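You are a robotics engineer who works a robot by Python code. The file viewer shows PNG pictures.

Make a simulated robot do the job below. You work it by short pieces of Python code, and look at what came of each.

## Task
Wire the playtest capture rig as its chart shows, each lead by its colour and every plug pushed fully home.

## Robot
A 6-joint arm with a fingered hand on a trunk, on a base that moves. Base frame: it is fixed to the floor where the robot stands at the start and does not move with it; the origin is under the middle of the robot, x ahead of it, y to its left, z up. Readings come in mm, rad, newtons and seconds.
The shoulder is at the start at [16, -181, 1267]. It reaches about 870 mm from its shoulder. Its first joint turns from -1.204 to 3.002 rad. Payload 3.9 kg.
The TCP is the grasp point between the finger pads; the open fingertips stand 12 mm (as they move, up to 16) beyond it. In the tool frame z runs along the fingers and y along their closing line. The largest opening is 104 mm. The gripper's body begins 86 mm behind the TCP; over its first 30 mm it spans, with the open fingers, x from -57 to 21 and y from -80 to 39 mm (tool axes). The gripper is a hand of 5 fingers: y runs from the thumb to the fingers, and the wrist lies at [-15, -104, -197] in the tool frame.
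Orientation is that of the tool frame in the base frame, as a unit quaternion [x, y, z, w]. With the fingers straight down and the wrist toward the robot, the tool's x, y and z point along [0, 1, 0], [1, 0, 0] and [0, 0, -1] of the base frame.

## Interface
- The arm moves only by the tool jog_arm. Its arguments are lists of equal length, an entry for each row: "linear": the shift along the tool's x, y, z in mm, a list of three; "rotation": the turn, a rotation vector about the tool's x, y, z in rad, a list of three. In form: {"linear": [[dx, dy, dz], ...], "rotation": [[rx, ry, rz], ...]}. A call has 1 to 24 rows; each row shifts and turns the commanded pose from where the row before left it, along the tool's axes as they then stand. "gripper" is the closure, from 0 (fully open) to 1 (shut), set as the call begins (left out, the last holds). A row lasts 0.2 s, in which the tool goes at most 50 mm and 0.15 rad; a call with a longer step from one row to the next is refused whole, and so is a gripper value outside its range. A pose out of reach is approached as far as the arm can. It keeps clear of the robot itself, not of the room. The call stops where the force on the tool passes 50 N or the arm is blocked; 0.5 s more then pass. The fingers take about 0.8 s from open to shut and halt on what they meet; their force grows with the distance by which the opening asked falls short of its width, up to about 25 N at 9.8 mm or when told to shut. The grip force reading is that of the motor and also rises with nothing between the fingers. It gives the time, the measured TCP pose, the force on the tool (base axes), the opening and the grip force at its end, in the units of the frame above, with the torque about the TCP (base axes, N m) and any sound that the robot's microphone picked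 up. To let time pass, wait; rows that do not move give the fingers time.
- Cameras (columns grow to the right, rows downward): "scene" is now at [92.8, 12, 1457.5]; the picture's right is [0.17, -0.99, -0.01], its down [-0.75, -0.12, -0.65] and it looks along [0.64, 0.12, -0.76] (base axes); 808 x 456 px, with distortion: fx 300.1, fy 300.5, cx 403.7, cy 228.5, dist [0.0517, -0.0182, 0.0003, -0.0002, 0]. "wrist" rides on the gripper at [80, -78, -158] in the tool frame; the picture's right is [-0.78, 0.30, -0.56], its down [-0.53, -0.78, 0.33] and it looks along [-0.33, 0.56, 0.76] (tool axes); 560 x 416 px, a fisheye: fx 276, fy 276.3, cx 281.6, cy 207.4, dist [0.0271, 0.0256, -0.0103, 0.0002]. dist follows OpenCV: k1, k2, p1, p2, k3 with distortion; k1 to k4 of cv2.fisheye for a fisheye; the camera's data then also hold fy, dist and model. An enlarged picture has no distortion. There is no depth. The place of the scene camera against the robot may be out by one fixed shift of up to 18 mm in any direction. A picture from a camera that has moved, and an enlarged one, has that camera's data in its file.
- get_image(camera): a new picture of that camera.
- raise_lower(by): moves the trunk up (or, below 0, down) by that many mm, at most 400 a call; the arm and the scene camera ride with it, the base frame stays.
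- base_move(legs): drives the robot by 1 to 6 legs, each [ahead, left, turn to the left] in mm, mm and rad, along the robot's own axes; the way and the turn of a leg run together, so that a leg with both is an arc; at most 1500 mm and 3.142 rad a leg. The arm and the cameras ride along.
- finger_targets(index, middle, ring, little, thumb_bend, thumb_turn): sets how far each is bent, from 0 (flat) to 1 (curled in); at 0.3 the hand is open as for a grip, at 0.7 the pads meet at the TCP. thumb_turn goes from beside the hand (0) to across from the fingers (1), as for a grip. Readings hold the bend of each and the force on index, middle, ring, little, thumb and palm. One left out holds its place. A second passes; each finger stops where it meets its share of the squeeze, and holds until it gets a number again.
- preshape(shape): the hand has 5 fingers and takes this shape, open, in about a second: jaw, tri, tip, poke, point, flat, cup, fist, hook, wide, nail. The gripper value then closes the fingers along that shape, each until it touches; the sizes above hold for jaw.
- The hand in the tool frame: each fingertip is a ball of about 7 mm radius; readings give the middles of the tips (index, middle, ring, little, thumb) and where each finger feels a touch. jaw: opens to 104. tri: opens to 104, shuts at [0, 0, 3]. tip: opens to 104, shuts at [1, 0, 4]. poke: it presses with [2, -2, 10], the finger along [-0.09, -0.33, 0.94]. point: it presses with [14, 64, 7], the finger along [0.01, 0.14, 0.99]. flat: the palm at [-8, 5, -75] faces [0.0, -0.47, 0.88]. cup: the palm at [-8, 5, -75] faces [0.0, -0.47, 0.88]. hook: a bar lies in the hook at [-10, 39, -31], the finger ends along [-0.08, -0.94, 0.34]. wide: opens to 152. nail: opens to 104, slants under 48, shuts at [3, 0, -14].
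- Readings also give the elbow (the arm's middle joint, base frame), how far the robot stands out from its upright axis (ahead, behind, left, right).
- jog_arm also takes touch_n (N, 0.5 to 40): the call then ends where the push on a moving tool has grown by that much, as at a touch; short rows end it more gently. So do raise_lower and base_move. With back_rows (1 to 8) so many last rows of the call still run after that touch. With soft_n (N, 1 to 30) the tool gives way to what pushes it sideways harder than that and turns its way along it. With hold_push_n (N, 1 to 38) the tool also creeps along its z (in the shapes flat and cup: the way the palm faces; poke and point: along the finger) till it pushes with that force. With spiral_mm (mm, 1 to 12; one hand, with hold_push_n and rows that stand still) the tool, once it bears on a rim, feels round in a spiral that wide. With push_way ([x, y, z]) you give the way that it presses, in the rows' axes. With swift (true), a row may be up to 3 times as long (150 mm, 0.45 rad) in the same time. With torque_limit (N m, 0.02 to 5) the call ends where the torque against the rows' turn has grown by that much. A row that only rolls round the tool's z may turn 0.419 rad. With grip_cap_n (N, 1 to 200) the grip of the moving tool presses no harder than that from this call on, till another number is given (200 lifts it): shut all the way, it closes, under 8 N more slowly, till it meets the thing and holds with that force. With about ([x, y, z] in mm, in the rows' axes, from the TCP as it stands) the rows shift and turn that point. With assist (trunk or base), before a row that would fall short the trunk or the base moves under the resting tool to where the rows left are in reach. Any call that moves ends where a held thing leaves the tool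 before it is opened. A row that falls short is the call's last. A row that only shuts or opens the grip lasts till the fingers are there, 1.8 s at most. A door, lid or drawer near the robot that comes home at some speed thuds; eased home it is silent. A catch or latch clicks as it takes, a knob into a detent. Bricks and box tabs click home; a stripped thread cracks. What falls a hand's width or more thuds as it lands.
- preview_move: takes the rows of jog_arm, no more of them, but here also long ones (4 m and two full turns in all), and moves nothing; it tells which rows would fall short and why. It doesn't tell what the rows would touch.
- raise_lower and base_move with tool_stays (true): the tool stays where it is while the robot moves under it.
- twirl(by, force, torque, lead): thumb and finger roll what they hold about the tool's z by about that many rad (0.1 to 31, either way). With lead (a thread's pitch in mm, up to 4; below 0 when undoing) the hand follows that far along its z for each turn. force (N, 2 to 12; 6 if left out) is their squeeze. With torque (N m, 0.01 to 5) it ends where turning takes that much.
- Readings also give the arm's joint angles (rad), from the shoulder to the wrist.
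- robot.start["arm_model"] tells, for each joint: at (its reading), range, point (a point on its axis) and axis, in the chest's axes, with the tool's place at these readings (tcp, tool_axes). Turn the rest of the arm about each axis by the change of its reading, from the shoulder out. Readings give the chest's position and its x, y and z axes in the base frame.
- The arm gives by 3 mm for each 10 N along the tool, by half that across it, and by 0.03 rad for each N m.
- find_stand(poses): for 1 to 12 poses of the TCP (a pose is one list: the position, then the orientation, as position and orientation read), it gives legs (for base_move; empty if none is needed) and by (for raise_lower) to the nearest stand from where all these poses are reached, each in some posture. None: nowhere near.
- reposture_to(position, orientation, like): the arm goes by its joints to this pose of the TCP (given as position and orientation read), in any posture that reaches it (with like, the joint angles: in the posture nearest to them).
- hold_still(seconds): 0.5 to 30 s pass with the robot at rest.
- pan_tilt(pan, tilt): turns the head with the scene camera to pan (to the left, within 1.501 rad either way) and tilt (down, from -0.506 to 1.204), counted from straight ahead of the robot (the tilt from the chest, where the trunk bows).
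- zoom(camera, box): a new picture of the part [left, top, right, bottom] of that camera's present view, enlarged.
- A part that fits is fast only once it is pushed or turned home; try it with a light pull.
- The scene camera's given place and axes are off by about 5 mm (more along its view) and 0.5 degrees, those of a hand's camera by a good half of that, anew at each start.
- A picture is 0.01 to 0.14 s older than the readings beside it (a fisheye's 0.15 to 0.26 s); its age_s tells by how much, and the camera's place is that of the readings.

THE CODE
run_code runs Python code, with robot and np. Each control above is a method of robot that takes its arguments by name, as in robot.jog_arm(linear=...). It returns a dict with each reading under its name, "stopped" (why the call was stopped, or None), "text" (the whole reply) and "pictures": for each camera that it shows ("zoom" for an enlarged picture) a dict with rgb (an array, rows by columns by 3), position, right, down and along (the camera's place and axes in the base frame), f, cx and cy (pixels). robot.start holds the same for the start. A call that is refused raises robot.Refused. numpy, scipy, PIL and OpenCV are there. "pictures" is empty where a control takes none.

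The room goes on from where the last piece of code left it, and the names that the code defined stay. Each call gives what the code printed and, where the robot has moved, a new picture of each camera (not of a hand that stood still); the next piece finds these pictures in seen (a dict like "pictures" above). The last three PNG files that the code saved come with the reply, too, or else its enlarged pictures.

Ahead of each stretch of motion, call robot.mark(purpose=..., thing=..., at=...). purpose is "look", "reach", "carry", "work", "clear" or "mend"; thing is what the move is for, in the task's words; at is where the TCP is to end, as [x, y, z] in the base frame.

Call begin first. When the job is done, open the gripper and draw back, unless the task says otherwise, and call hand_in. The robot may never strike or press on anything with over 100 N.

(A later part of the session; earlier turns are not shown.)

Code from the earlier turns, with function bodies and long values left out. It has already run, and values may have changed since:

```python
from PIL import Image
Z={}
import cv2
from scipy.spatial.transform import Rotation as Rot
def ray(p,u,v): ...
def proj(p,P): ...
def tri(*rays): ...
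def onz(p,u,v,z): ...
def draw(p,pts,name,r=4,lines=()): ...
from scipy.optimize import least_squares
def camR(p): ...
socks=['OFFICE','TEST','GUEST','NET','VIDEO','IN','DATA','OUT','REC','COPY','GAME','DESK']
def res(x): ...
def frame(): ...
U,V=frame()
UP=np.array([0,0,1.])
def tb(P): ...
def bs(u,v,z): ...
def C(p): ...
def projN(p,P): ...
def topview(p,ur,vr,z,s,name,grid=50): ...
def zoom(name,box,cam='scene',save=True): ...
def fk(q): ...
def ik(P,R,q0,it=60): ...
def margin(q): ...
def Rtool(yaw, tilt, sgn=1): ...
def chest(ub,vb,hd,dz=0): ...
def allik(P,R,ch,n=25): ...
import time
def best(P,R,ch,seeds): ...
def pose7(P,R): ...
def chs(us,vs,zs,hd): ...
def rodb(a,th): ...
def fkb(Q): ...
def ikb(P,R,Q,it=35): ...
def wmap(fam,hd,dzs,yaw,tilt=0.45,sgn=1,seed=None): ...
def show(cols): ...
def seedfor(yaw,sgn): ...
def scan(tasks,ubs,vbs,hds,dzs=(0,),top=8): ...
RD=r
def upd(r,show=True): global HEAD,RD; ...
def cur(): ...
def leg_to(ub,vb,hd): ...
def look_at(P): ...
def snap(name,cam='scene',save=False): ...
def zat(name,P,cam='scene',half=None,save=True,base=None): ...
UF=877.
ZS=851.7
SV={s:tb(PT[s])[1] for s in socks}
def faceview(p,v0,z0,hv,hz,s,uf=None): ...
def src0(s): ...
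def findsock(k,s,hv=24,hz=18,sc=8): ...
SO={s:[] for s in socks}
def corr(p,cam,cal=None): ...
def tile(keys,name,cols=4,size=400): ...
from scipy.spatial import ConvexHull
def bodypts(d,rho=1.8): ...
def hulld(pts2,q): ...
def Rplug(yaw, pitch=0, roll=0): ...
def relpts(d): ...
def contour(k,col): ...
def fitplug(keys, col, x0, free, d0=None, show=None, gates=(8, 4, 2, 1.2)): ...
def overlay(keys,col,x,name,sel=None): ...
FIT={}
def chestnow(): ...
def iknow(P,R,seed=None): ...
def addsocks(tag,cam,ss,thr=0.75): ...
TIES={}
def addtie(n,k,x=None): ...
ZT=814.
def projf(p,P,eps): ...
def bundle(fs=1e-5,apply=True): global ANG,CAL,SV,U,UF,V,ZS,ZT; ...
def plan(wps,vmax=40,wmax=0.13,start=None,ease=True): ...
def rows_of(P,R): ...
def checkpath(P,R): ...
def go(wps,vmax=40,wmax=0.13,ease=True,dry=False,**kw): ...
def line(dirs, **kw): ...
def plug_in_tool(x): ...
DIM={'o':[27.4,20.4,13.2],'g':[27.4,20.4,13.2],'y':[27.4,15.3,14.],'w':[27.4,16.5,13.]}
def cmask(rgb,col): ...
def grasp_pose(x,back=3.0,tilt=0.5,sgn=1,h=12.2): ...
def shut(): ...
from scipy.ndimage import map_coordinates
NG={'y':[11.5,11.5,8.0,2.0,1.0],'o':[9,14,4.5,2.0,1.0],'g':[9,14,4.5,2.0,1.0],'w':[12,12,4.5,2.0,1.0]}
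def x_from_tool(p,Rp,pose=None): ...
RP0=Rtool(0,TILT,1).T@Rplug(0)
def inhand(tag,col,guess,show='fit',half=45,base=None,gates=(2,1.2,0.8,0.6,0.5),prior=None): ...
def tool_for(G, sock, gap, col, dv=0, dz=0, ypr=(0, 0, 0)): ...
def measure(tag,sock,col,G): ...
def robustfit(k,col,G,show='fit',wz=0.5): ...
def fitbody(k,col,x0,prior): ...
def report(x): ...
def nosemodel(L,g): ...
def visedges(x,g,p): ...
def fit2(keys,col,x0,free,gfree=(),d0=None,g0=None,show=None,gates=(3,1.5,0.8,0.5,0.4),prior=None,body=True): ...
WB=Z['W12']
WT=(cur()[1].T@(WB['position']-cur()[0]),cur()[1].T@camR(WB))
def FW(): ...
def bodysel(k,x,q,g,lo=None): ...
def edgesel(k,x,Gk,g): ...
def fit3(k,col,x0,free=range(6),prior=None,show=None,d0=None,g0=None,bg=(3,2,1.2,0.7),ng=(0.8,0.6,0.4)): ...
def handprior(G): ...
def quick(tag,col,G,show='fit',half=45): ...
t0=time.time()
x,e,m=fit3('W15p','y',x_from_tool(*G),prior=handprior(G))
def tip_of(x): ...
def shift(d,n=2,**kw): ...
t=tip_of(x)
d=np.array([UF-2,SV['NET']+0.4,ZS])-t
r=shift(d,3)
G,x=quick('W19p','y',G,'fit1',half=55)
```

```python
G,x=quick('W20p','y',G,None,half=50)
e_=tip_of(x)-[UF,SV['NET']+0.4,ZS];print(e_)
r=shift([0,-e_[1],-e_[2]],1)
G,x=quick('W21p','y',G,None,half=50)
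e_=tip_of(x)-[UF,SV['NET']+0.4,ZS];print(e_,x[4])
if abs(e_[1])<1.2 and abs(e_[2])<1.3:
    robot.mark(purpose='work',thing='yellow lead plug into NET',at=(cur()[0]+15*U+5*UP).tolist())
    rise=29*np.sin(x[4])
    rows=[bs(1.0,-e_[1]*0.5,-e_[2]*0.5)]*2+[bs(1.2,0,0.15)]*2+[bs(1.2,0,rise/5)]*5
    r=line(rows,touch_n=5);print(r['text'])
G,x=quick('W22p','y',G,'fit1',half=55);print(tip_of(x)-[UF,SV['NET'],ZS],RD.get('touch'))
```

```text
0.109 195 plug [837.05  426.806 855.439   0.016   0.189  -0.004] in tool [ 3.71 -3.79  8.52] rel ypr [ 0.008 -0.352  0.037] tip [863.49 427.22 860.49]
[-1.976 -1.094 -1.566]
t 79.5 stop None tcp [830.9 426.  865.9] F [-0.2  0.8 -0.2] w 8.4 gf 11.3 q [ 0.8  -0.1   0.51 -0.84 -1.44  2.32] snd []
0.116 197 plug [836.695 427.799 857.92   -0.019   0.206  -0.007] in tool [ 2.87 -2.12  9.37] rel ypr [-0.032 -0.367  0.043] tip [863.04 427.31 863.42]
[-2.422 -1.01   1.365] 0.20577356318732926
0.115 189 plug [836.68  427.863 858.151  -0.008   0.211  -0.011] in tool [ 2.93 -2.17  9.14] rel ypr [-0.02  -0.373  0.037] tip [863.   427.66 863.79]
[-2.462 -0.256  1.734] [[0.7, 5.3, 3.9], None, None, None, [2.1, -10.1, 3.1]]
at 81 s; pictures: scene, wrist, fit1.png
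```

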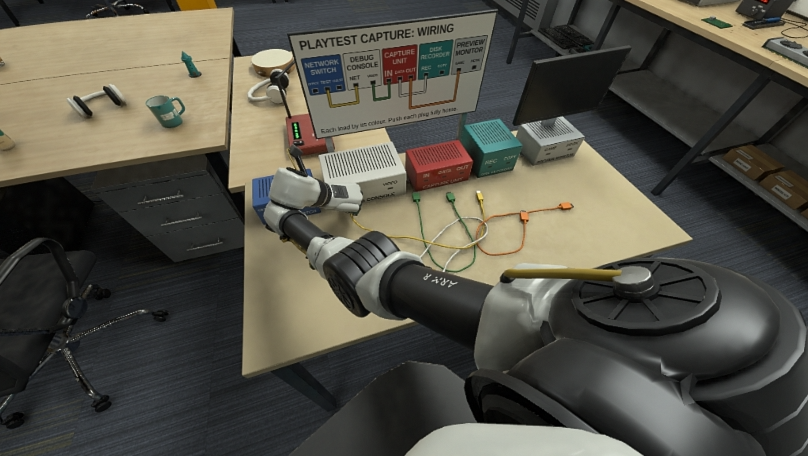

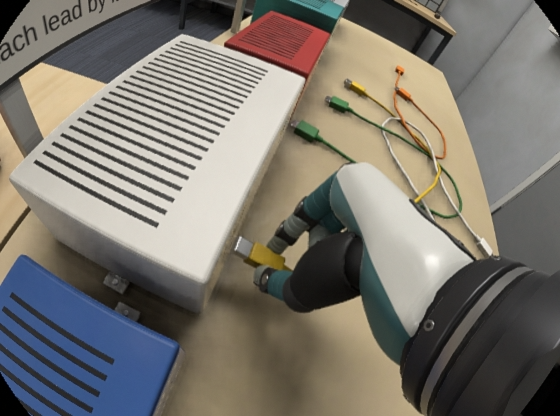

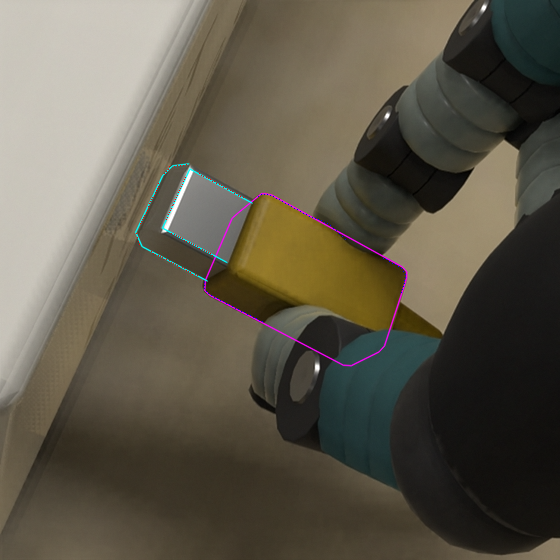

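```python
robot.mark(purpose='work',thing='yellow lead plug into NET',at=(cur()[0]+16*U+5*UP).tolist())
rows=[bs(0.8,0.4,-0.9)]*2+[bs(1.2,0,0.2)]*3+[bs(1.0,0,1.2)]*5
r=line(rows,touch_n=4);print(r['text'])
G,x=quick('W23p','y',G,'fit1',half=55);print(tip_of(x)-[UF,SV['NET'],ZS],RD.get('touch'))
```

```text
t 83.6 stop stopped in row 8: the force on the tool changed by as much as was asked; the commanded pose now lies on the row's line, as far along as the tool got tcp [834.6 425.8 862.4] F [-3.6 -0.5  0.3] w 6.8 gf 23.3 q [ 0.84 -0.1   0.42 -0.83 -1.42  2.35] snd []
time_s: 83.6
position: [751.1, 560.1, 862.4]
orientation: [0.982, 0.088, 0.166, 0.008]
wrist_force: [-3.5, -1.1, 0.3]
torque: [0.04, -0.01, 0.03]
width: 6.8
finger_force: 23.3
shape: tip
bend: [0.67, 1.0, 1.0, 1.0, 0.66, 1.0]
finger forces: [23.5, 0.1, 0.0, 0.0, 23.6, 0.0]
fingertips: [[0.8, 9.9, 4.0], [-9.0, -2.1, -58.7], [-26.0, -3.3, -65.5], [-36.6, -5.1, -71.2], [0.5, -12.9, 3.0]]
touch: [[0.9, 6.7, 4.0], -, -, -, [0.4, -8.9, 3.1]]
joint angles: [0.841, -0.101, 0.0, 0.424, -0.834, -1.417, 2.351]
elbow: [396.0, 512.8, 1120.0]
joints allow a turn about the tool's z of: [0.175, -3.665]
trunk travel left (down, up): [-420.0, 37.0]
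robot x, y, heading: [81.3, 485.4, 0.56]
stands out: [619.0, 323.0, 288.0, 331.0]
chest position: [60.1, 472.5, 1316.3]
chest axes: [[0.8445, 0.5356, -0.0057], [-0.5356, 0.8445, 0.0017], [0.0058, 0.0016, 1.0]]
head pan, tilt: [-0.7, 0.918]
stopped in row 8: the force on the tool changed by as much as was asked; the commanded pose now lies on the row's line, as far along as the tool got
0.201 148 plug [837.593 431.547 864.1    -0.029   0.038  -0.093] in tool [ 3.47 -5.68 -0.88] rel ypr [-0.033 -0.206 -0.043] tip [864.48 430.78 865.13]
[-0.982  2.858  3.07 ] [[0.9, 6.7, 4.0], None, None, None, [0.4, -8.9, 3.1]]
at 84 s; pictures: scene, wrist, fit1.png
```

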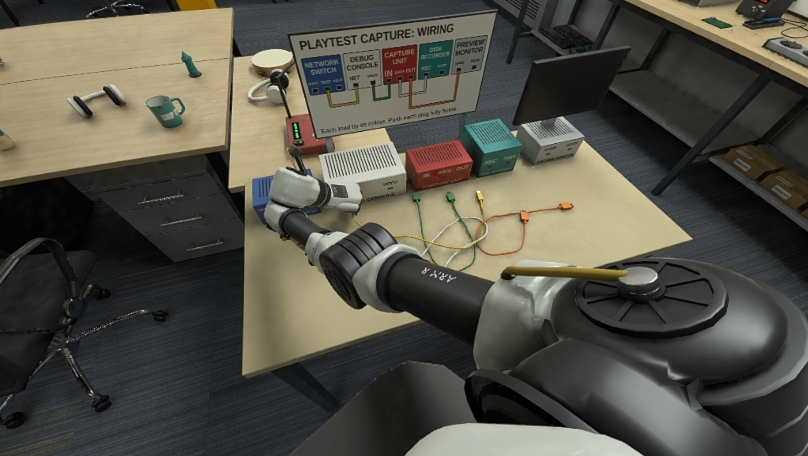

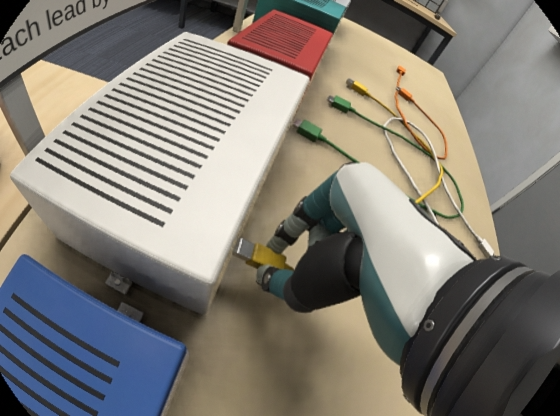

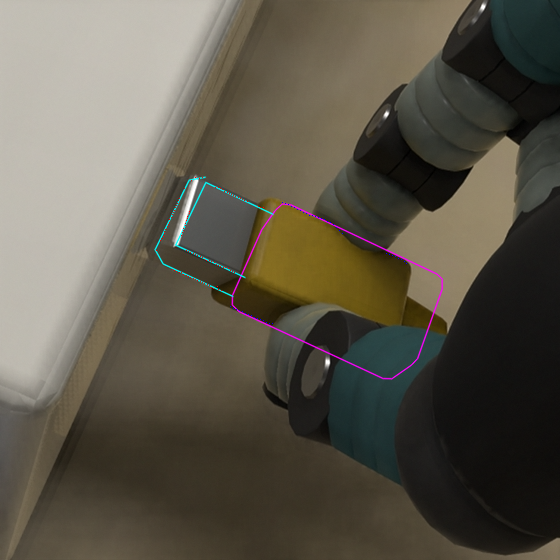

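```python
im=Z['W23p']['rgb'];print(im[250,300],im[290,235],im[280,380],im[400,200],im[330,200])
Image.fromarray(np.hstack([im,np.dstack([cmask(im,'y')*255]*3)])).save('mask.png')
G=(np.array([2.9,-2.2,9.1]),RP0@Rot.from_euler('ZYX',[-0.02,-0.37,0.04]).as_matrix())
x,e,m=fit3('W23p','y',x_from_tool(*G),prior=handprior(G),show='fit1',bg=(2,1.2,0.7));print(e,m);report(x);print(tip_of(x)-[UF,SV['NET'],ZS])
zat('W23z',bs(UF,SV['NET'],ZS),'wrist',half=24,base=FW())
im=Z['W23z']['rgb'];Image.fromarray(np.clip((im/255.)**0.7*330,0,255).astype(np.uint8)).save('W23z.png')
```

```text
[121  99  30] [61 47 12] [82 66 15] [85 76 59] [97 88 70]
0.144 176
plug [840.965 428.481 858.138   0.144   0.364  -0.104] in tool [ 4.67 -2.87  5.98] rel ypr [ 0.135 -0.538 -0.081] tip [865.86 432.09 867.73]
[0.396 4.171 5.669]
at 84 s; pictures: mask.png, fit1.png, W23z.png
```

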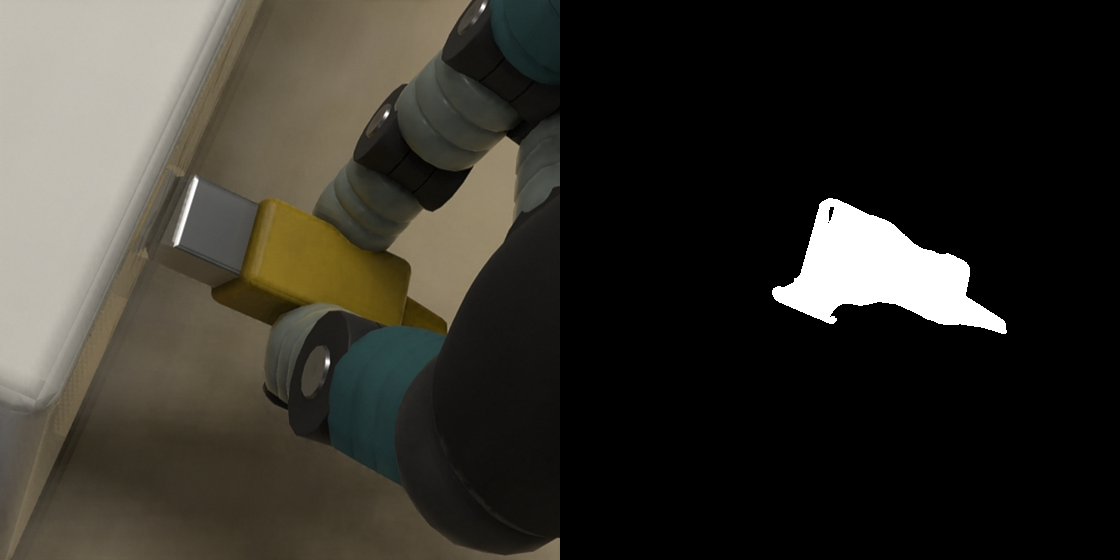

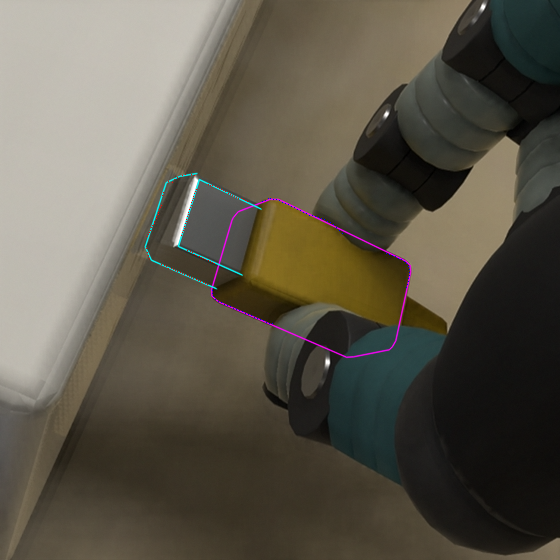

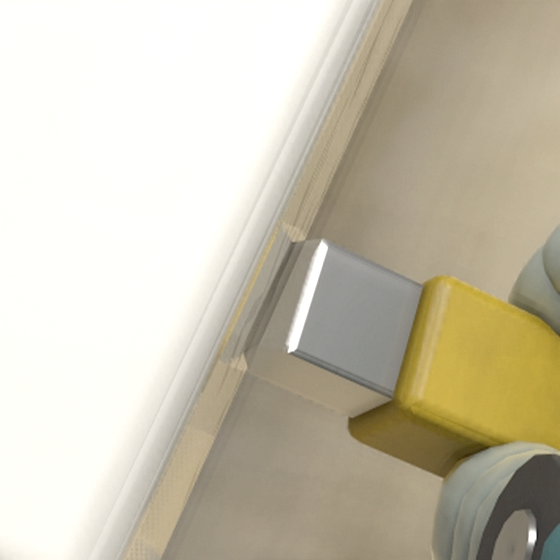

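```python
robot.mark(purpose='mend',thing='yellow lead plug, levelled on the desk',at=bs(805,424,ZT+12).tolist())
P,R=cur();PIN=np.array([0.6,-1.0,3.5])
def at_pinch(c,R): return (np.array(c)-R@PIN,R)
c=P+R@PIN
r=go([at_pinch(c-14*U,R),at_pinch(bs(810,424,ZT+17),Rtool(0,0.42,1))],vmax=15)
r=line([-1.5*UP]*5,touch_n=5);P,R=cur();c=P+R@PIN;print(tb(c)-[0,0,ZT],r['finger forces'])
c[2]=min(c[2],ZT+10.2)
r=go([at_pinch(c,Rtool(0,0.72,1))],wmax=0.05,touch_n=8);P,R=cur();print(tb(P+R@PIN)-[0,0,ZT],r['finger forces'],r.get('touch'))
G=(np.array([1.0,-2.5,8.0]),R.T@Rplug(0,0.08,0))
G,x=quick('W24p','y',G,'fit1',half=55)
```

```text
t 85.0 stop None tcp [807.  423.3 839.7] F [0.  0.7 0.2] w 7.8 gf 11.8 q [ 0.62 -0.12  0.73 -0.87 -1.4   2.37] snd []
t 86.8 stop None tcp [809.5 425.7 833.7] F [-0.5 -0.1  2.8] w 7.9 gf 25.4 q [ 0.63 -0.12  0.69 -0.88 -1.38  2.39] snd []
[811.551 426.704  11.497] [19.5, 0.0, 0.0, 0.1, 18.9, 0.1]
t 88.9 stop None tcp [807.7 423.5 833.2] F [-1.2 -0.4  7.1] w 7.1 gf 25.0 q [ 0.48 -0.14  0.78 -1.11 -1.22  2.66] snd []
[810.506 424.463  11.694] [25.5, 0.0, 0.0, 0.0, 25.2, 0.0] [[1.1, 6.6, 3.4], None, None, None, [2.3, -8.9, 3.0]]
0.107 214 plug [814.618 427.602 831.185  -0.05    0.256   0.031] in tool [ 3.82 -4.14  6.06] rel ypr [-0.048 -0.032  0.022] tip [840.63 426.3  838.  ]
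at 89 s; pictures: scene, wrist, fit1.png
```

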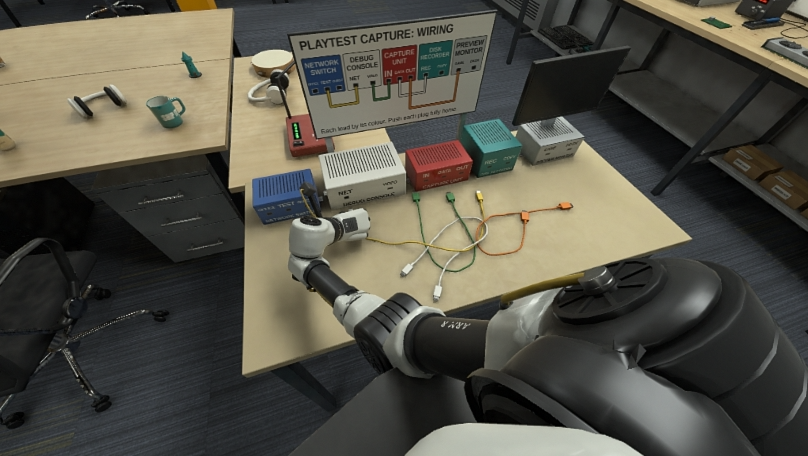

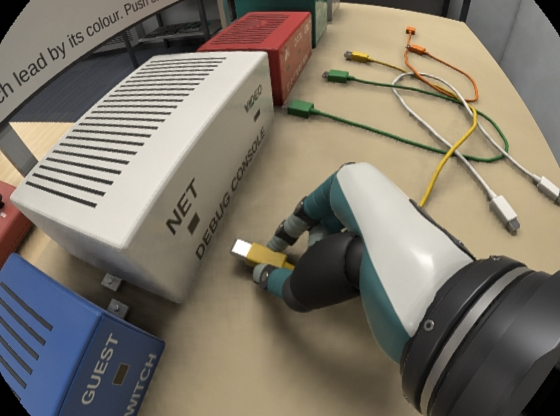

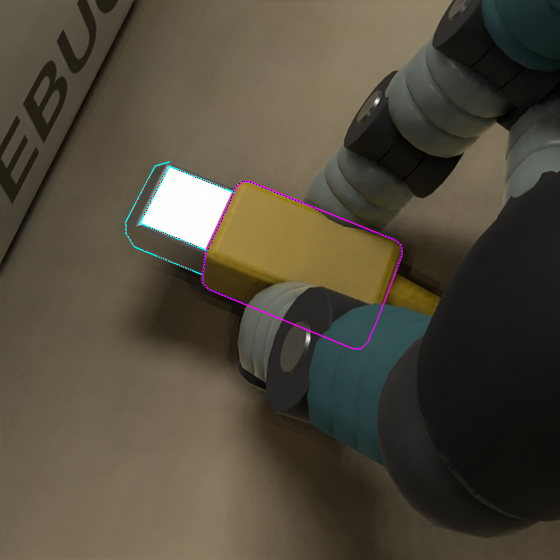

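```python
r=line([0*UP]*2,gripper=0.80)
print(r['finger forces'],r['fingertips'][0],r['fingertips'][4])
r=line([-0.7*UP]*5,touch_n=2.5);P,R=cur();print(tb(P+R@PIN)-[0,0,ZT],r['finger forces'],r.get('touch'),r['fingertips'][0],r['fingertips'][4])
zat('W25p',P+8*U-5*UP,'wrist',half=55,save=False,base=FW())
x,e,m=fit3('W25p','y',[814.6,426,ZT+6.5,-0.05,0,0],free=[0,1,3],show='fit0',bg=(5,3,2,1.2,0.7));print(e,m);G=report(x)
x2,e,m=fit3('W25p','y',x,free=range(6),prior=handprior(G));print(e,m);report(x2)
draw(C('W25p'),[P+R@np.array(r['fingertips'][i]) for i in(0,4)],'tips',r=36)
```

```text
t 91.3 stop None tcp [807.9 423.4 833.5] F [ 0.3 -0.6 -0.8] w 20.5 gf 0.1 q [ 0.48 -0.14  0.79 -1.11 -1.22  2.66] snd []
[0.1, 0.0, 0.1, 0.0, 0.0, 0.0] [0.5, 18.2, 4.1] [0.2, -18.4, 3.3]
t 92.3 stop stopped in row 3: the force on the tool changed by as much as was asked; the commanded pose now lies on the row's line, as far along as the tool got tcp [808.5 423.3 832.6] F [-0.2 -0.9  0.7] w 20.7 gf 0.1 q [ 0.48 -0.14  0.79 -1.11 -1.22  2.66] snd []
[811.283 424.333  11.081] [0.2, 0.1, 0.0, 0.0, 0.7, 0.0] [None, None, None, None, [-5.0, -19.5, 11.2]] [0.5, 18.2, 4.1] [0.2, -18.4, 3.3]
0.246 95
plug [815.174 423.522 825.78    0.75    0.      0.   ] in tool [ 0.51 -0.19  9.51] rel ypr [0.76  0.159 0.152] tip [834.88 441.86 825.78]
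0.21 174
plug [814.862 423.861 827.443   0.587  -0.121  -0.52 ] in tool [ 1.37 -0.53  8.05] rel ypr [ 0.613  0.301 -0.392] tip [837.11 438.67 824.2 ]
at 93 s; pictures: scene, wrist, fit0.png, tips.png
```

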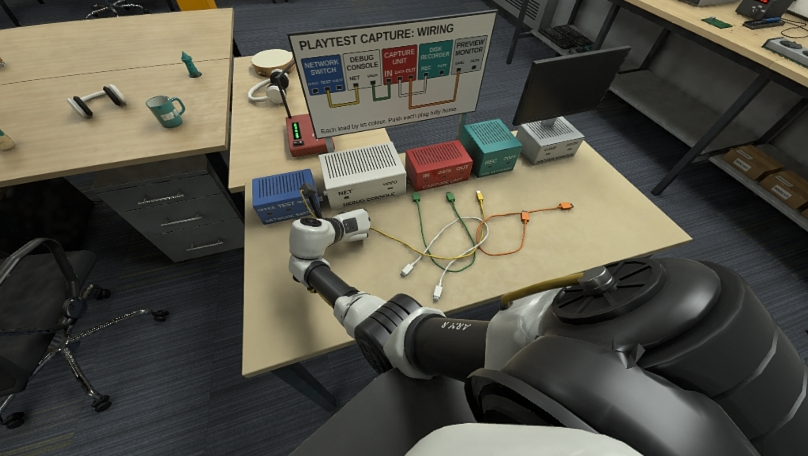

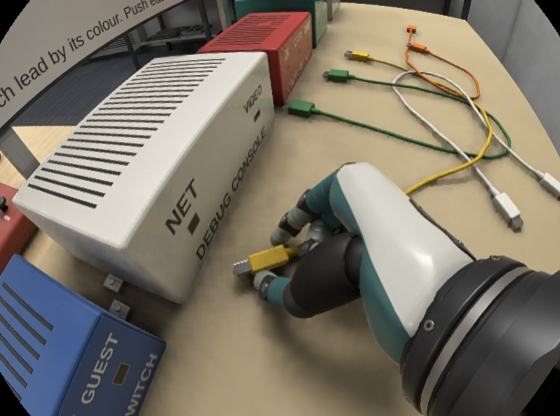

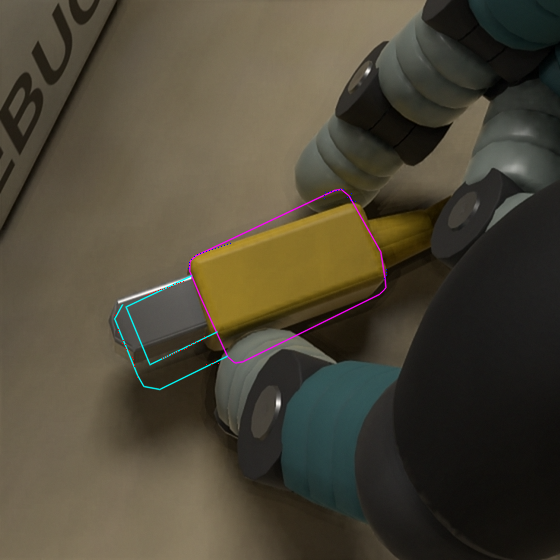

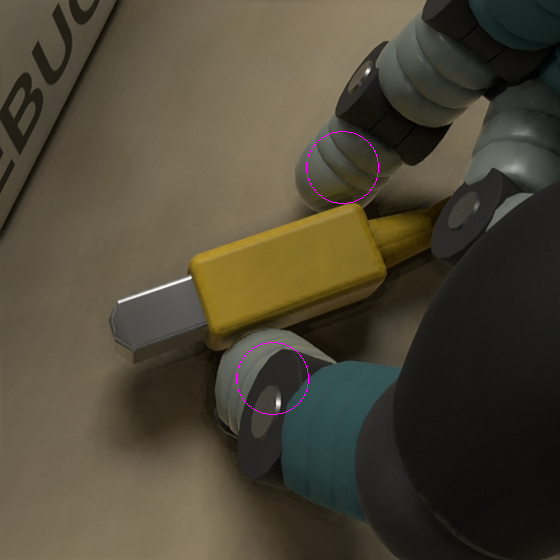

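```python
zat('W26p',bs(815,424,826),'wrist',half=36,base=FW())
im=Z['W26p']['rgb'];Image.fromarray(cv2.resize(np.clip((im/255.)**0.8*320,0,255).astype(np.uint8),None,fx=1.6,fy=1.6,interpolation=cv2.INTER_CUBIC)).save('W26p.png')
ims=[]
for roll in (-1.57,-1.1,1.1,1.57):
    x,e,m=fit3('W26p','y',[815,424,ZT+7.5,0.6,0,roll],free=[0,1,2,3,4,5],show='tmp',bg=(3,2,1.2,0.7,0.4),ng=(),prior=lambda x:np.array([(x[2]-ZT-8)*0.3]));print(roll,x[:6],e,m);ims.append(np.array(Image.open('tmp.png')))
tile(ims,'fit',2,500)
b=snap('S10');zat('a10',bs(720,250,830),half=110,base=b)
```

```text
-1.57 [814.274 424.098 829.404   0.551  -0.129  -2.04 ] 0.195 190
-1.1 [814.982 423.495 826.752   0.537  -0.174  -0.525] 0.153 174
1.1 [814.274 424.099 829.405   0.551  -0.129   1.101] 0.195 190
1.57 [814.616 425.083 830.342   0.681   0.106   1.117] 0.257 161
at 93 s; pictures: tmp.png, fit.png, a10.png
```

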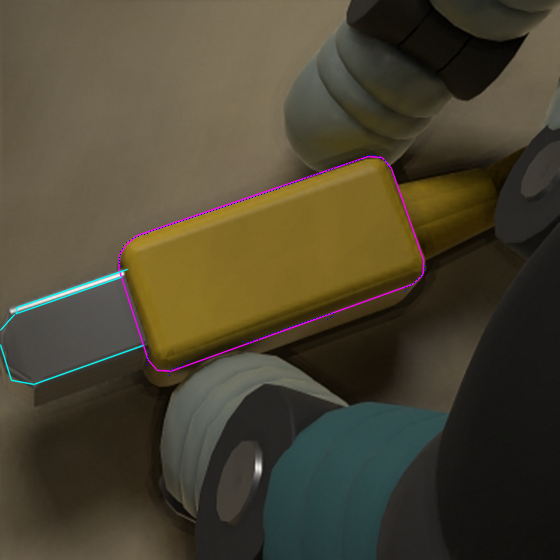

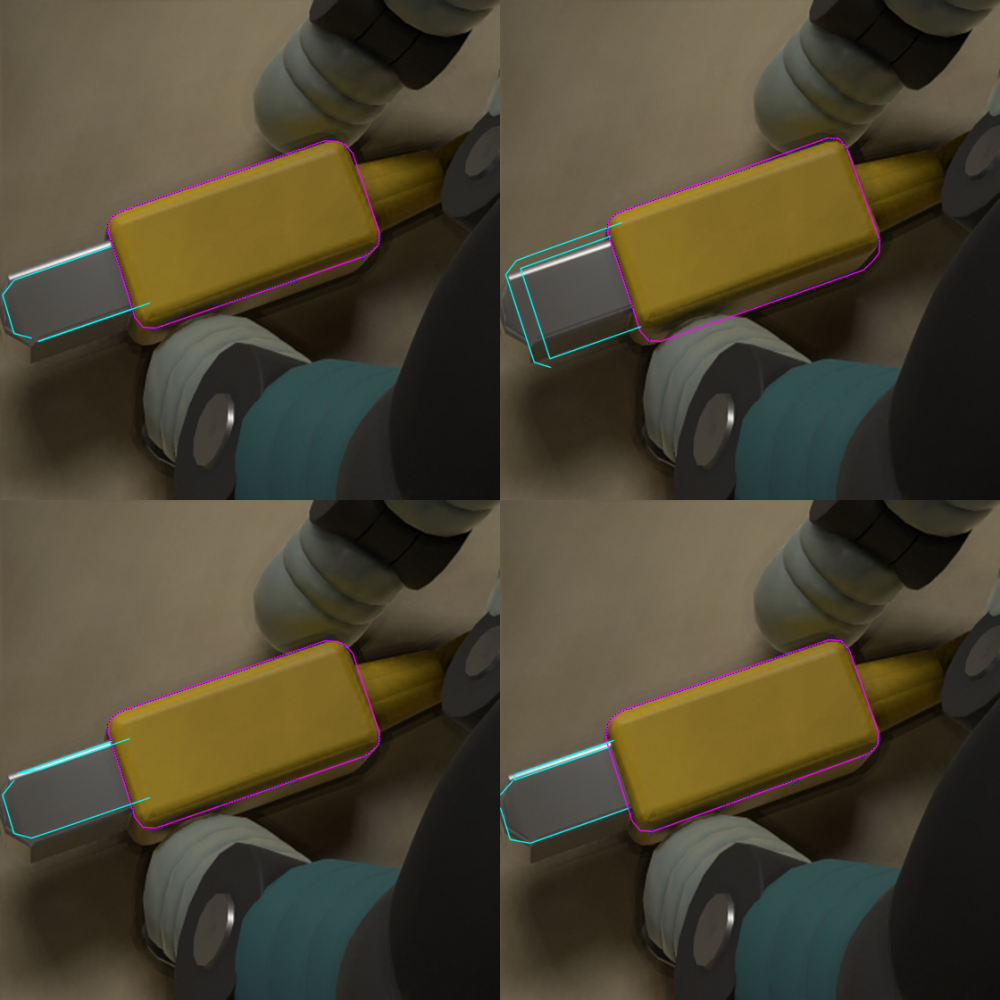

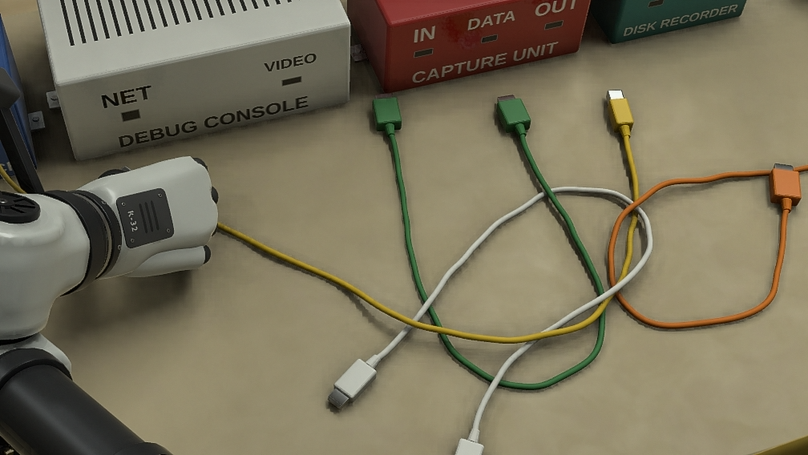

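```python
c=bs(813.5,423,ZT+12.5)
r=go([at_pinch(c,Rtool(0.75,0.42,1))],wmax=0.1,gripper=0.70)
zat('W27p',bs(815,424,826),'wrist',half=55,base=FW())
```

```text
t 94.8 stop None tcp [812.9 421.  834.4] F [0.1 0.6 0.2] w 30.7 gf 0.0 q [ 0.35 -0.01  1.19 -0.58 -1.01  1.54] snd []
at 95 s; pictures: scene, wrist, W27p.png
```

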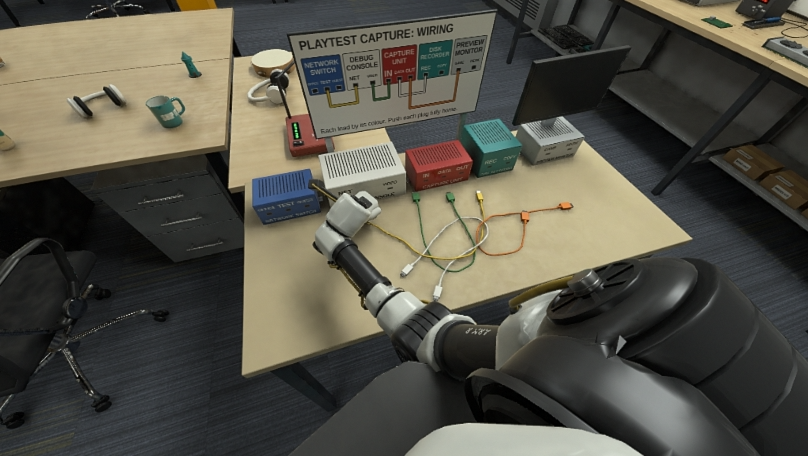

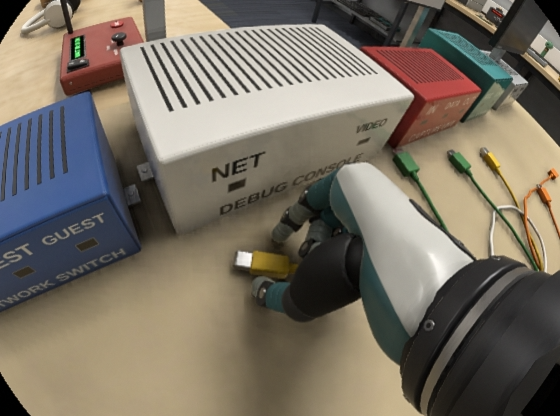

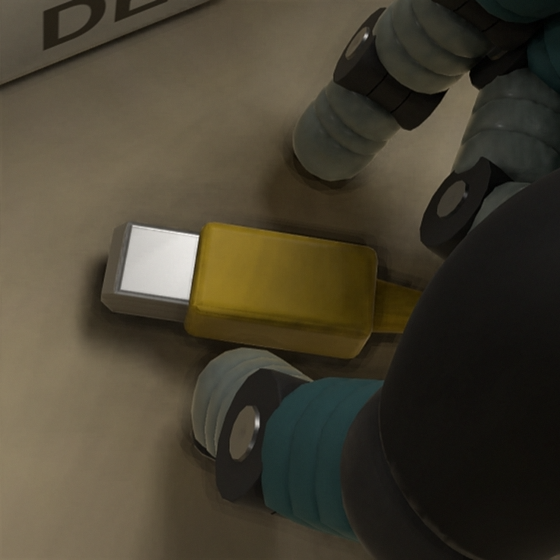

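```python
w27=addsocks('W27','wrist',['TEST','GUEST','NET','VIDEO','IN','DATA'],0.8)
s=bundle()
x,e,m=fit3('W27p','y',[813,425,ZT+6.5,0.95,0,0],free=[0,1,3],show='fit0',bg=(5,3,2,1.2,0.7));print(e,m);G=report(x);FIT['y2']=x
x2,e,m=fit3('W27p','y',x,free=range(6),prior=handprior(G));print(e,m);report(x2)
x2,e,m=fit3('w8py2','y',[818,-49.8,ZT+6.5,-0.068,0,0],free=range(6),prior=lambda x:np.array([0.]));print(x2[:6],e,m)
```

```text
TEST 0.38 5.9 3.1 | GUEST 0.89 3.2 -5.1 | NET 0.97 2.5 0.2 | VIDEO 0.56 6.1 6.6 | IN 0.37 2.4 -3.6 | DATA 0.34 -7.2 0.2 | 
cost 54.5 233 [-1.139  0.269  0.664  0.007 -0.001 -0.006 -0.621  0.137 -4.971  3.59  12.557 -4.971] [  1.65   -2.298 -10.464  -0.001   0.003   0.001] eps [-0. -0.] [0.001 0.001] 
ZS,ANG,UF,ZT [862.172   0.171 865.371 819.424] [0.9   0.001 0.448 0.649] 
 [ 638.2  588.   537.9  427.7  297.6  185.4  127.4   69.4  -25.7  -89.6 -232.5 -312.5]
{'o1': [677.7, -185.6], 'o2': [572.4, -152.0], 'g1': [840.5, 224.1], 'g2': [808.3, 124.5]}
0.261 247
plug [813.586 424.332 825.924   0.955   0.      0.   ] in tool [-0.53 -3.5   9.08] rel ypr [ 0.208 -0.075 -0.023] tip [829.13 446.31 825.92]
0.12 256
plug [812.817 424.989 828.666   0.982   0.058   0.049] in tool [ 0.49 -4.53  6.54] rel ypr [ 0.237 -0.132  0.024] tip [827.73 447.35 830.22]
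[817.528 -50.67  826.923  -0.07   -0.002   0.001] 0.064 284
at 95 s; pictures: fit0.png
```

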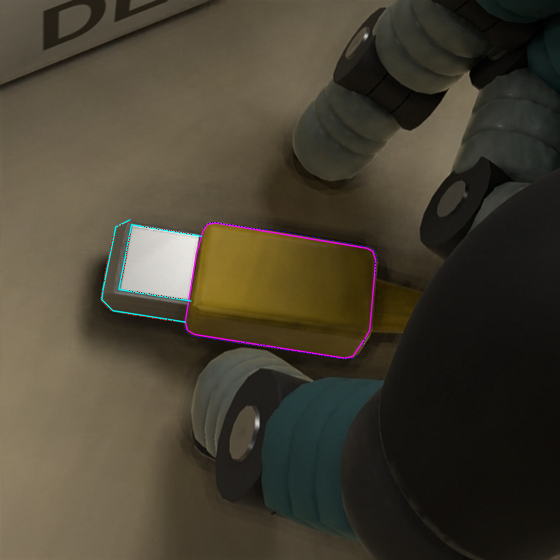

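```python
Image.fromarray(np.vstack([np.hstack([faceview('W27_'+s,SV[s],ZS,26,18,6) for s in ss]) for ss in (['TEST','GUEST','NET'],['VIDEO','IN','DATA'])])).save('f1.png')
print({k:v for k,v in Z['W27_NET'].items() if k!='rgb'});print({k:v for k,v in Z['W27'].items() if k!='rgb'})
P,R=cur();print(R.T@(Z['W27']['position']-P),R.T@camR(Z['W27']))
draw(C('W27'),[bs(UF,SV[s],ZS) for s in socks],'W27',r=3)
```

```text
{'position': array([ 675.9,  606.2, 1011.6]), 'right': array([-0.332, -0.924,  0.19 ]), 'down': array([-0.834,  0.194, -0.516]), 'along': array([ 0.44 , -0.33 , -0.835]), 'f': 1634.7, 'cx': 539.0, 'cy': 420.2, 'age_s': 0.183, 'cam': 'wrist', 'head': 0.56}
{'position': array([ 675.9,  606.2, 1011.6]), 'right': array([-0.332, -0.924,  0.19 ]), 'down': array([-0.834,  0.194, -0.516]), 'along': array([ 0.44 , -0.33 , -0.835]), 'f': 276.0, 'cx': 281.6, 'cy': 207.4, 'fy': 276.3, 'dist': array([ 0.027,  0.026, -0.01 ,  0.   ]), 'model': 'fisheye', 'age_s': 0.183, 'cam': 'wrist', 'head': 0.56}
[  81.581  -77.762 -157.   ] [[-0.775 -0.535 -0.336]
 [ 0.295 -0.777  0.556]
 [-0.558  0.332  0.76 ]]
at 95 s; pictures: f1.png, W27.png
```

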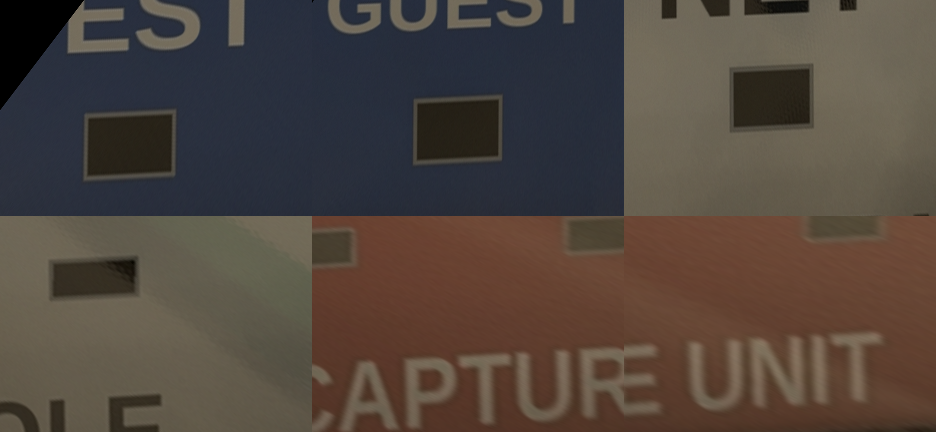

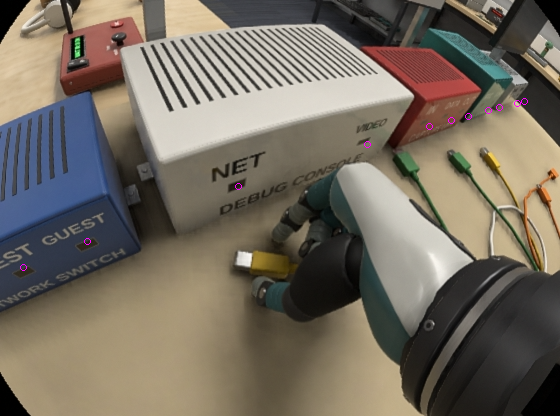

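```python
r=upd(robot.hold_still(seconds=0.5))
w28=snap('W28','wrist')
def flowcmp(a,b,box=(0,0,230,400)):
    A=cv2.cvtColor(Z[a]['rgb'],cv2.COLOR_RGB2GRAY);B=cv2.cvtColor(Z[b]['rgb'],cv2.COLOR_RGB2GRAY)
    m=np.zeros_like(A);m[box[1]:box[3],box[0]:box[2]]=255
    p=cv2.goodFeaturesToTrack(A,60,0.02,8,mask=m);q,st_,_=cv2.calcOpticalFlowPyrLK(A,B,p,None)
    d=(q-p)[st_[:,0]==1,0];print(a,b,'median flow',np.median(d,0),'median abs',np.median(np.linalg.norm(d,axis=1)),Z[b]['position']-Z[a]['position'])
flowcmp('W27','W28');flowcmp('W8','W9');flowcmp('W4','W5')
for s in ['TEST','GUEST','NET','VIDEO','IN']:
    k='W28_'+s;zat(k,bs(UF,SV[s],ZS),'wrist',save=False,base=w28);mx,v,z,px=findsock(k,s,20,16);print(s,round(mx,2),round(v-SV[s],1),round(z-ZS,1))
```

```text
t 95.3 stop None tcp [813.7 419.5 834.7] F [0.1 1.2 0.2] w 30.7 gf 0.1 q [ 0.35 -0.01  1.19 -0.58 -1.01  1.54] snd []
W27 W28 median flow [ 5.603 -3.565] median abs 6.3558245 [0.  0.  0.3]
W8 W9 median flow [-0.628 -1.472] median abs 1.6939883 [-0.2  0.1 -0.4]
W4 W5 median flow [ 0.218 -0.037] median abs 0.31505197 [-0.3  0.   0.4]
TEST 0.74 -1.5 0.4
GUEST 0.75 -1.4 0.2
NET 0.97 -1.1 0.2
VIDEO 0.97 -0.4 0.4
IN 0.83 1.0 0.5
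at 95 s; pictures: scene, wrist, 216_zoom.png, 217_zoom.png, 218_zoom.png
```

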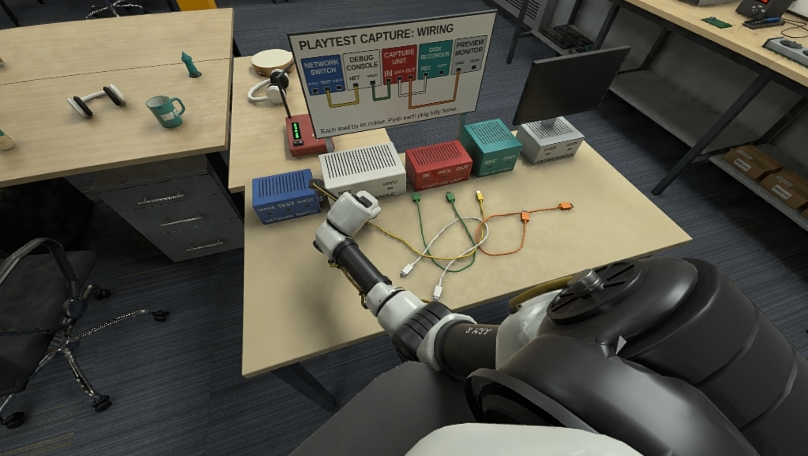

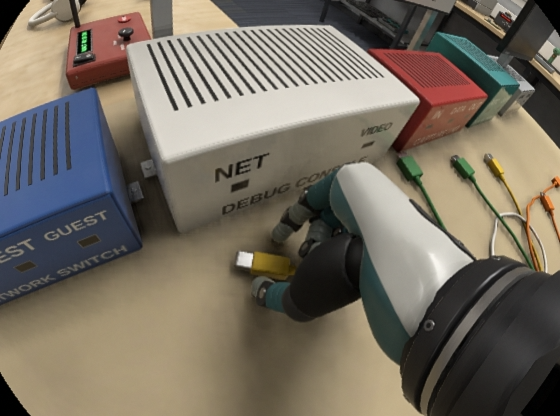

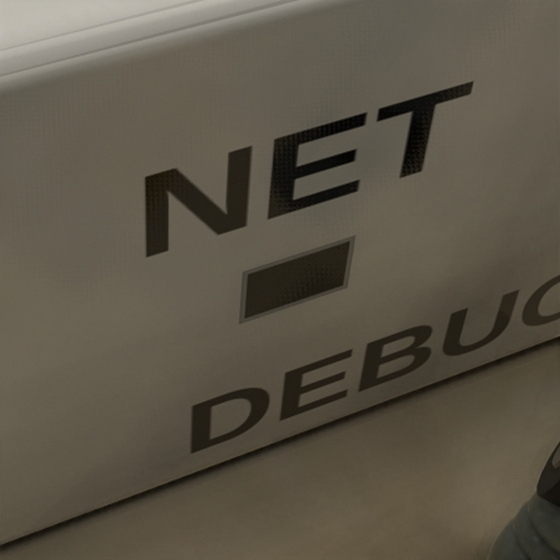

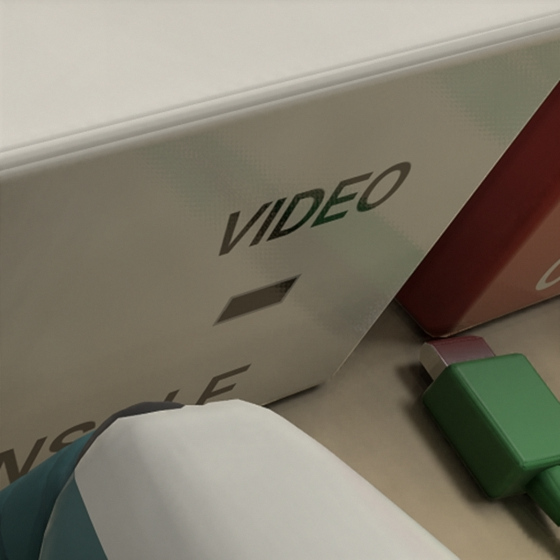

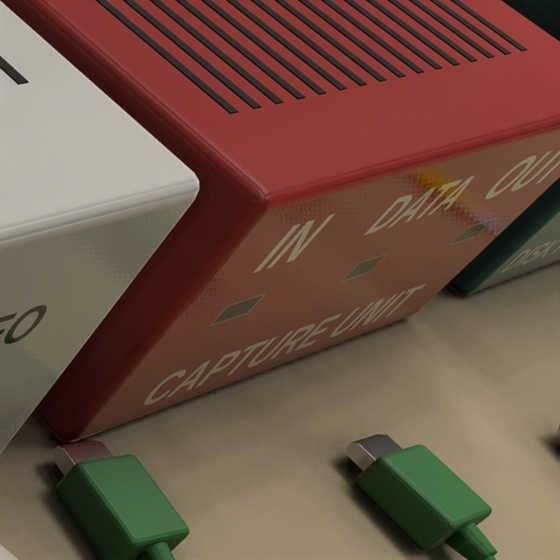

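```python
for s in socks: SO[s]=[o for o in SO[s] if not o[0].startswith(('W27_','W2_','W7_'))]
for n in TIES: TIES[n]=[o for o in TIES[n] if not o[0].startswith(('w2po','w3po'))]
addsocks('W28','wrist',['TEST','GUEST','NET','VIDEO','IN','DATA','OUT'],0.7)
Z['W9']['cam']='wrist'
def addfull(k,ss,thr=0.6):
    for s in ss:
        mx,v,z,px=findsock(k,s,16,12);print(k,s,round(mx,2),round(v-SV[s],1),round(z-ZS,1))
addfull('W5',['GAME','DESK']);addfull('W9',['REC','COPY'])
def projf(p,P,eps): return proj(p,P)
for k,ss in(('W5',['GAME','DESK']),('W9',['REC','COPY'])):
    for s in ss:
        mx,v,z,px=findsock(k,s,16,12)
        if mx>0.6:
            # store as a pinhole picture
            kk=k+'_'+s;p=Z[k];o,d=ray(p,*px);c=camR(p).T@d
            Z[kk]={a:p[a] for a in('position','right','down','along','cam','head')};Z[kk].update(f=500.,cx=0.,cy=0.);SO[s].append((kk,500*c[0]/c[2],500*c[1]/c[2]))
addtie('o2','w5po2')
addsocks('S28','scene',['OFFICE','TEST','GUEST','NET','VIDEO','IN','DATA','OUT','REC','COPY','GAME','DESK'],0.8)
s=bundle();print(s.fun[:20].round(1))
```

```text
TEST 0.74 -1.5 0.4 | GUEST 0.74 -1.4 0.2 | NET 0.97 -1.1 0.2 | VIDEO 0.97 -0.4 0.4 | IN 0.83 1.0 0.5 | DATA 0.86 1.8 0.5 | OUT 0.83 2.9 0.6 | 
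W5 GAME 0.94 2.2 -0.6
W5 DESK 0.93 2.6 -0.8
W9 REC 0.72 -0.5 4.1
W9 COPY 0.65 1.4 4.5
o2 w5po2 [ 572.028 -150.628  826.024   -1.755] 0.38 153
OFFICE 0.77 -0.5 -0.5 | TEST 0.77 -0.4 -0.5 | GUEST 0.77 -0.4 -0.5 | NET 0.22 -0.8 -5.1 | VIDEO 0.99 -0.2 -0.2 | IN 0.86 -0.1 -0.2 | DATA 0.9 -0.1 -0.2 | OUT 0.86 0.0 -0.2 | REC 0.93 0.0 -0.2 | COPY 0.93 0.0 -0.1 | GAME 0.99 0.1 -0.1 | DESK 0.99 0.2 0.0 | 
cost 30.5 245 [-1.604 -0.228  1.893  0.007  0.    -0.006 -0.865  0.301 -5.607  3.952 11.712 -5.606] [ 1.543 -1.6   -8.896 -0.001  0.004  0.001] eps [-0.  0.] [0.001 0.001] 
ZS,ANG,UF,ZT [860.908   0.171 865.731 819.032] [0.873 0.001 0.448 0.652] 
 [ 635.5  585.5  535.4  425.4  295.7  183.7  125.7   67.8  -27.1  -91.  -233.9 -313.8]
{'o1': [677.6, -186.6], 'o2': [572.3, -152.9], 'g1': [840.0, 222.0], 'g2': [808.0, 122.8]}
[-0.5 -0.1  0.4  1.2  0.  -1.1 -0.1  0.  -0.6  0.4  1.2 -0.6  0.6 -0.6 -2.5 -0.2  1.1  0.3 -0.   0. ]
at 95 s; pictures: 238_zoom.png, 239_zoom.png, 240_zoom.png
```

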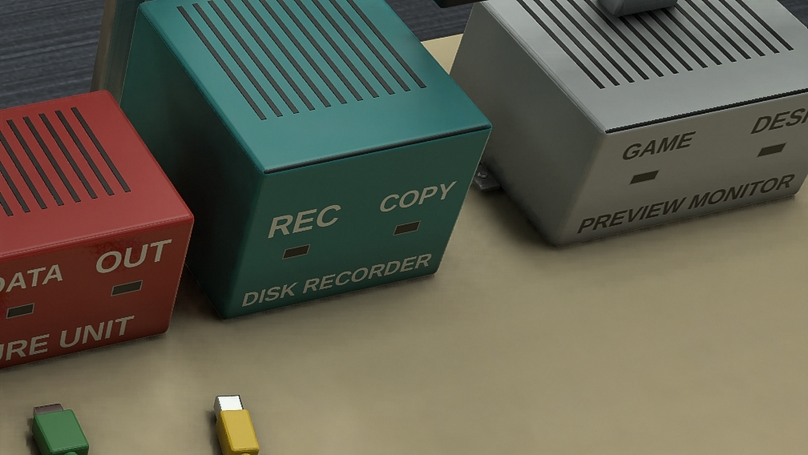

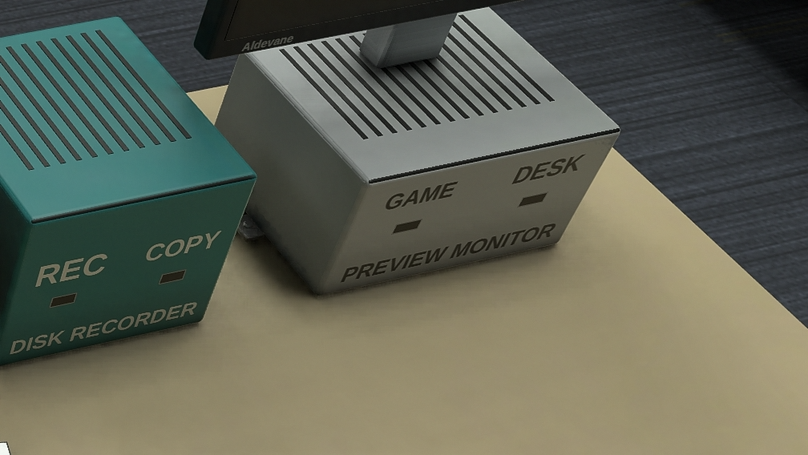

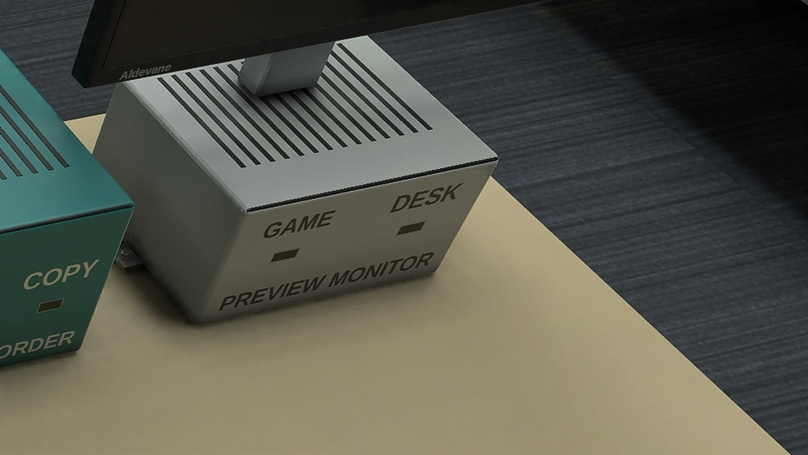

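```python
zat('W28p',bs(813,424,826),'wrist',half=45,base=w28,save=False)
x,e,m=fit3('W28p','y',[813,422,ZT+6.5,0.95,0,0],free=[0,1,3],bg=(5,3,2,1.2,0.7));print(x[:6],e,m)
x2,e,m=fit3('W28p','y',x,free=range(6),prior=lambda x:np.array([0.]),show='fit1');print(x2[:6],e,m)
g0=np.array(NG['y'])
x3,e,m=fit3('W28p','y',x,free=[0,1,3,6,7,8,9,10,14,15,16],prior=lambda x:(x[9:]-g0)*0.1,show='fit0');print(x3,e,m);print(DIM['y'],g0)
```

```text
[812.586 423.451 825.532   0.925   0.      0.   ] 0.181 274
[812.358 423.682 826.322   0.949   0.063   0.034] 0.117 272
[812.666 423.564 825.532   0.929   0.      0.     27.641  15.329  12.577  13.071  12.34    6.476   1.959   1.082  10.37   10.426   4.158] 0.088 280
[np.float64(27.389129878267983), np.float64(14.809007307744722), np.float64(13.05132865881969)] [13.226 12.406  6.476  1.959  1.082 10.899 10.481  3.806]
at 95 s; pictures: fit1.png, fit0.png
```

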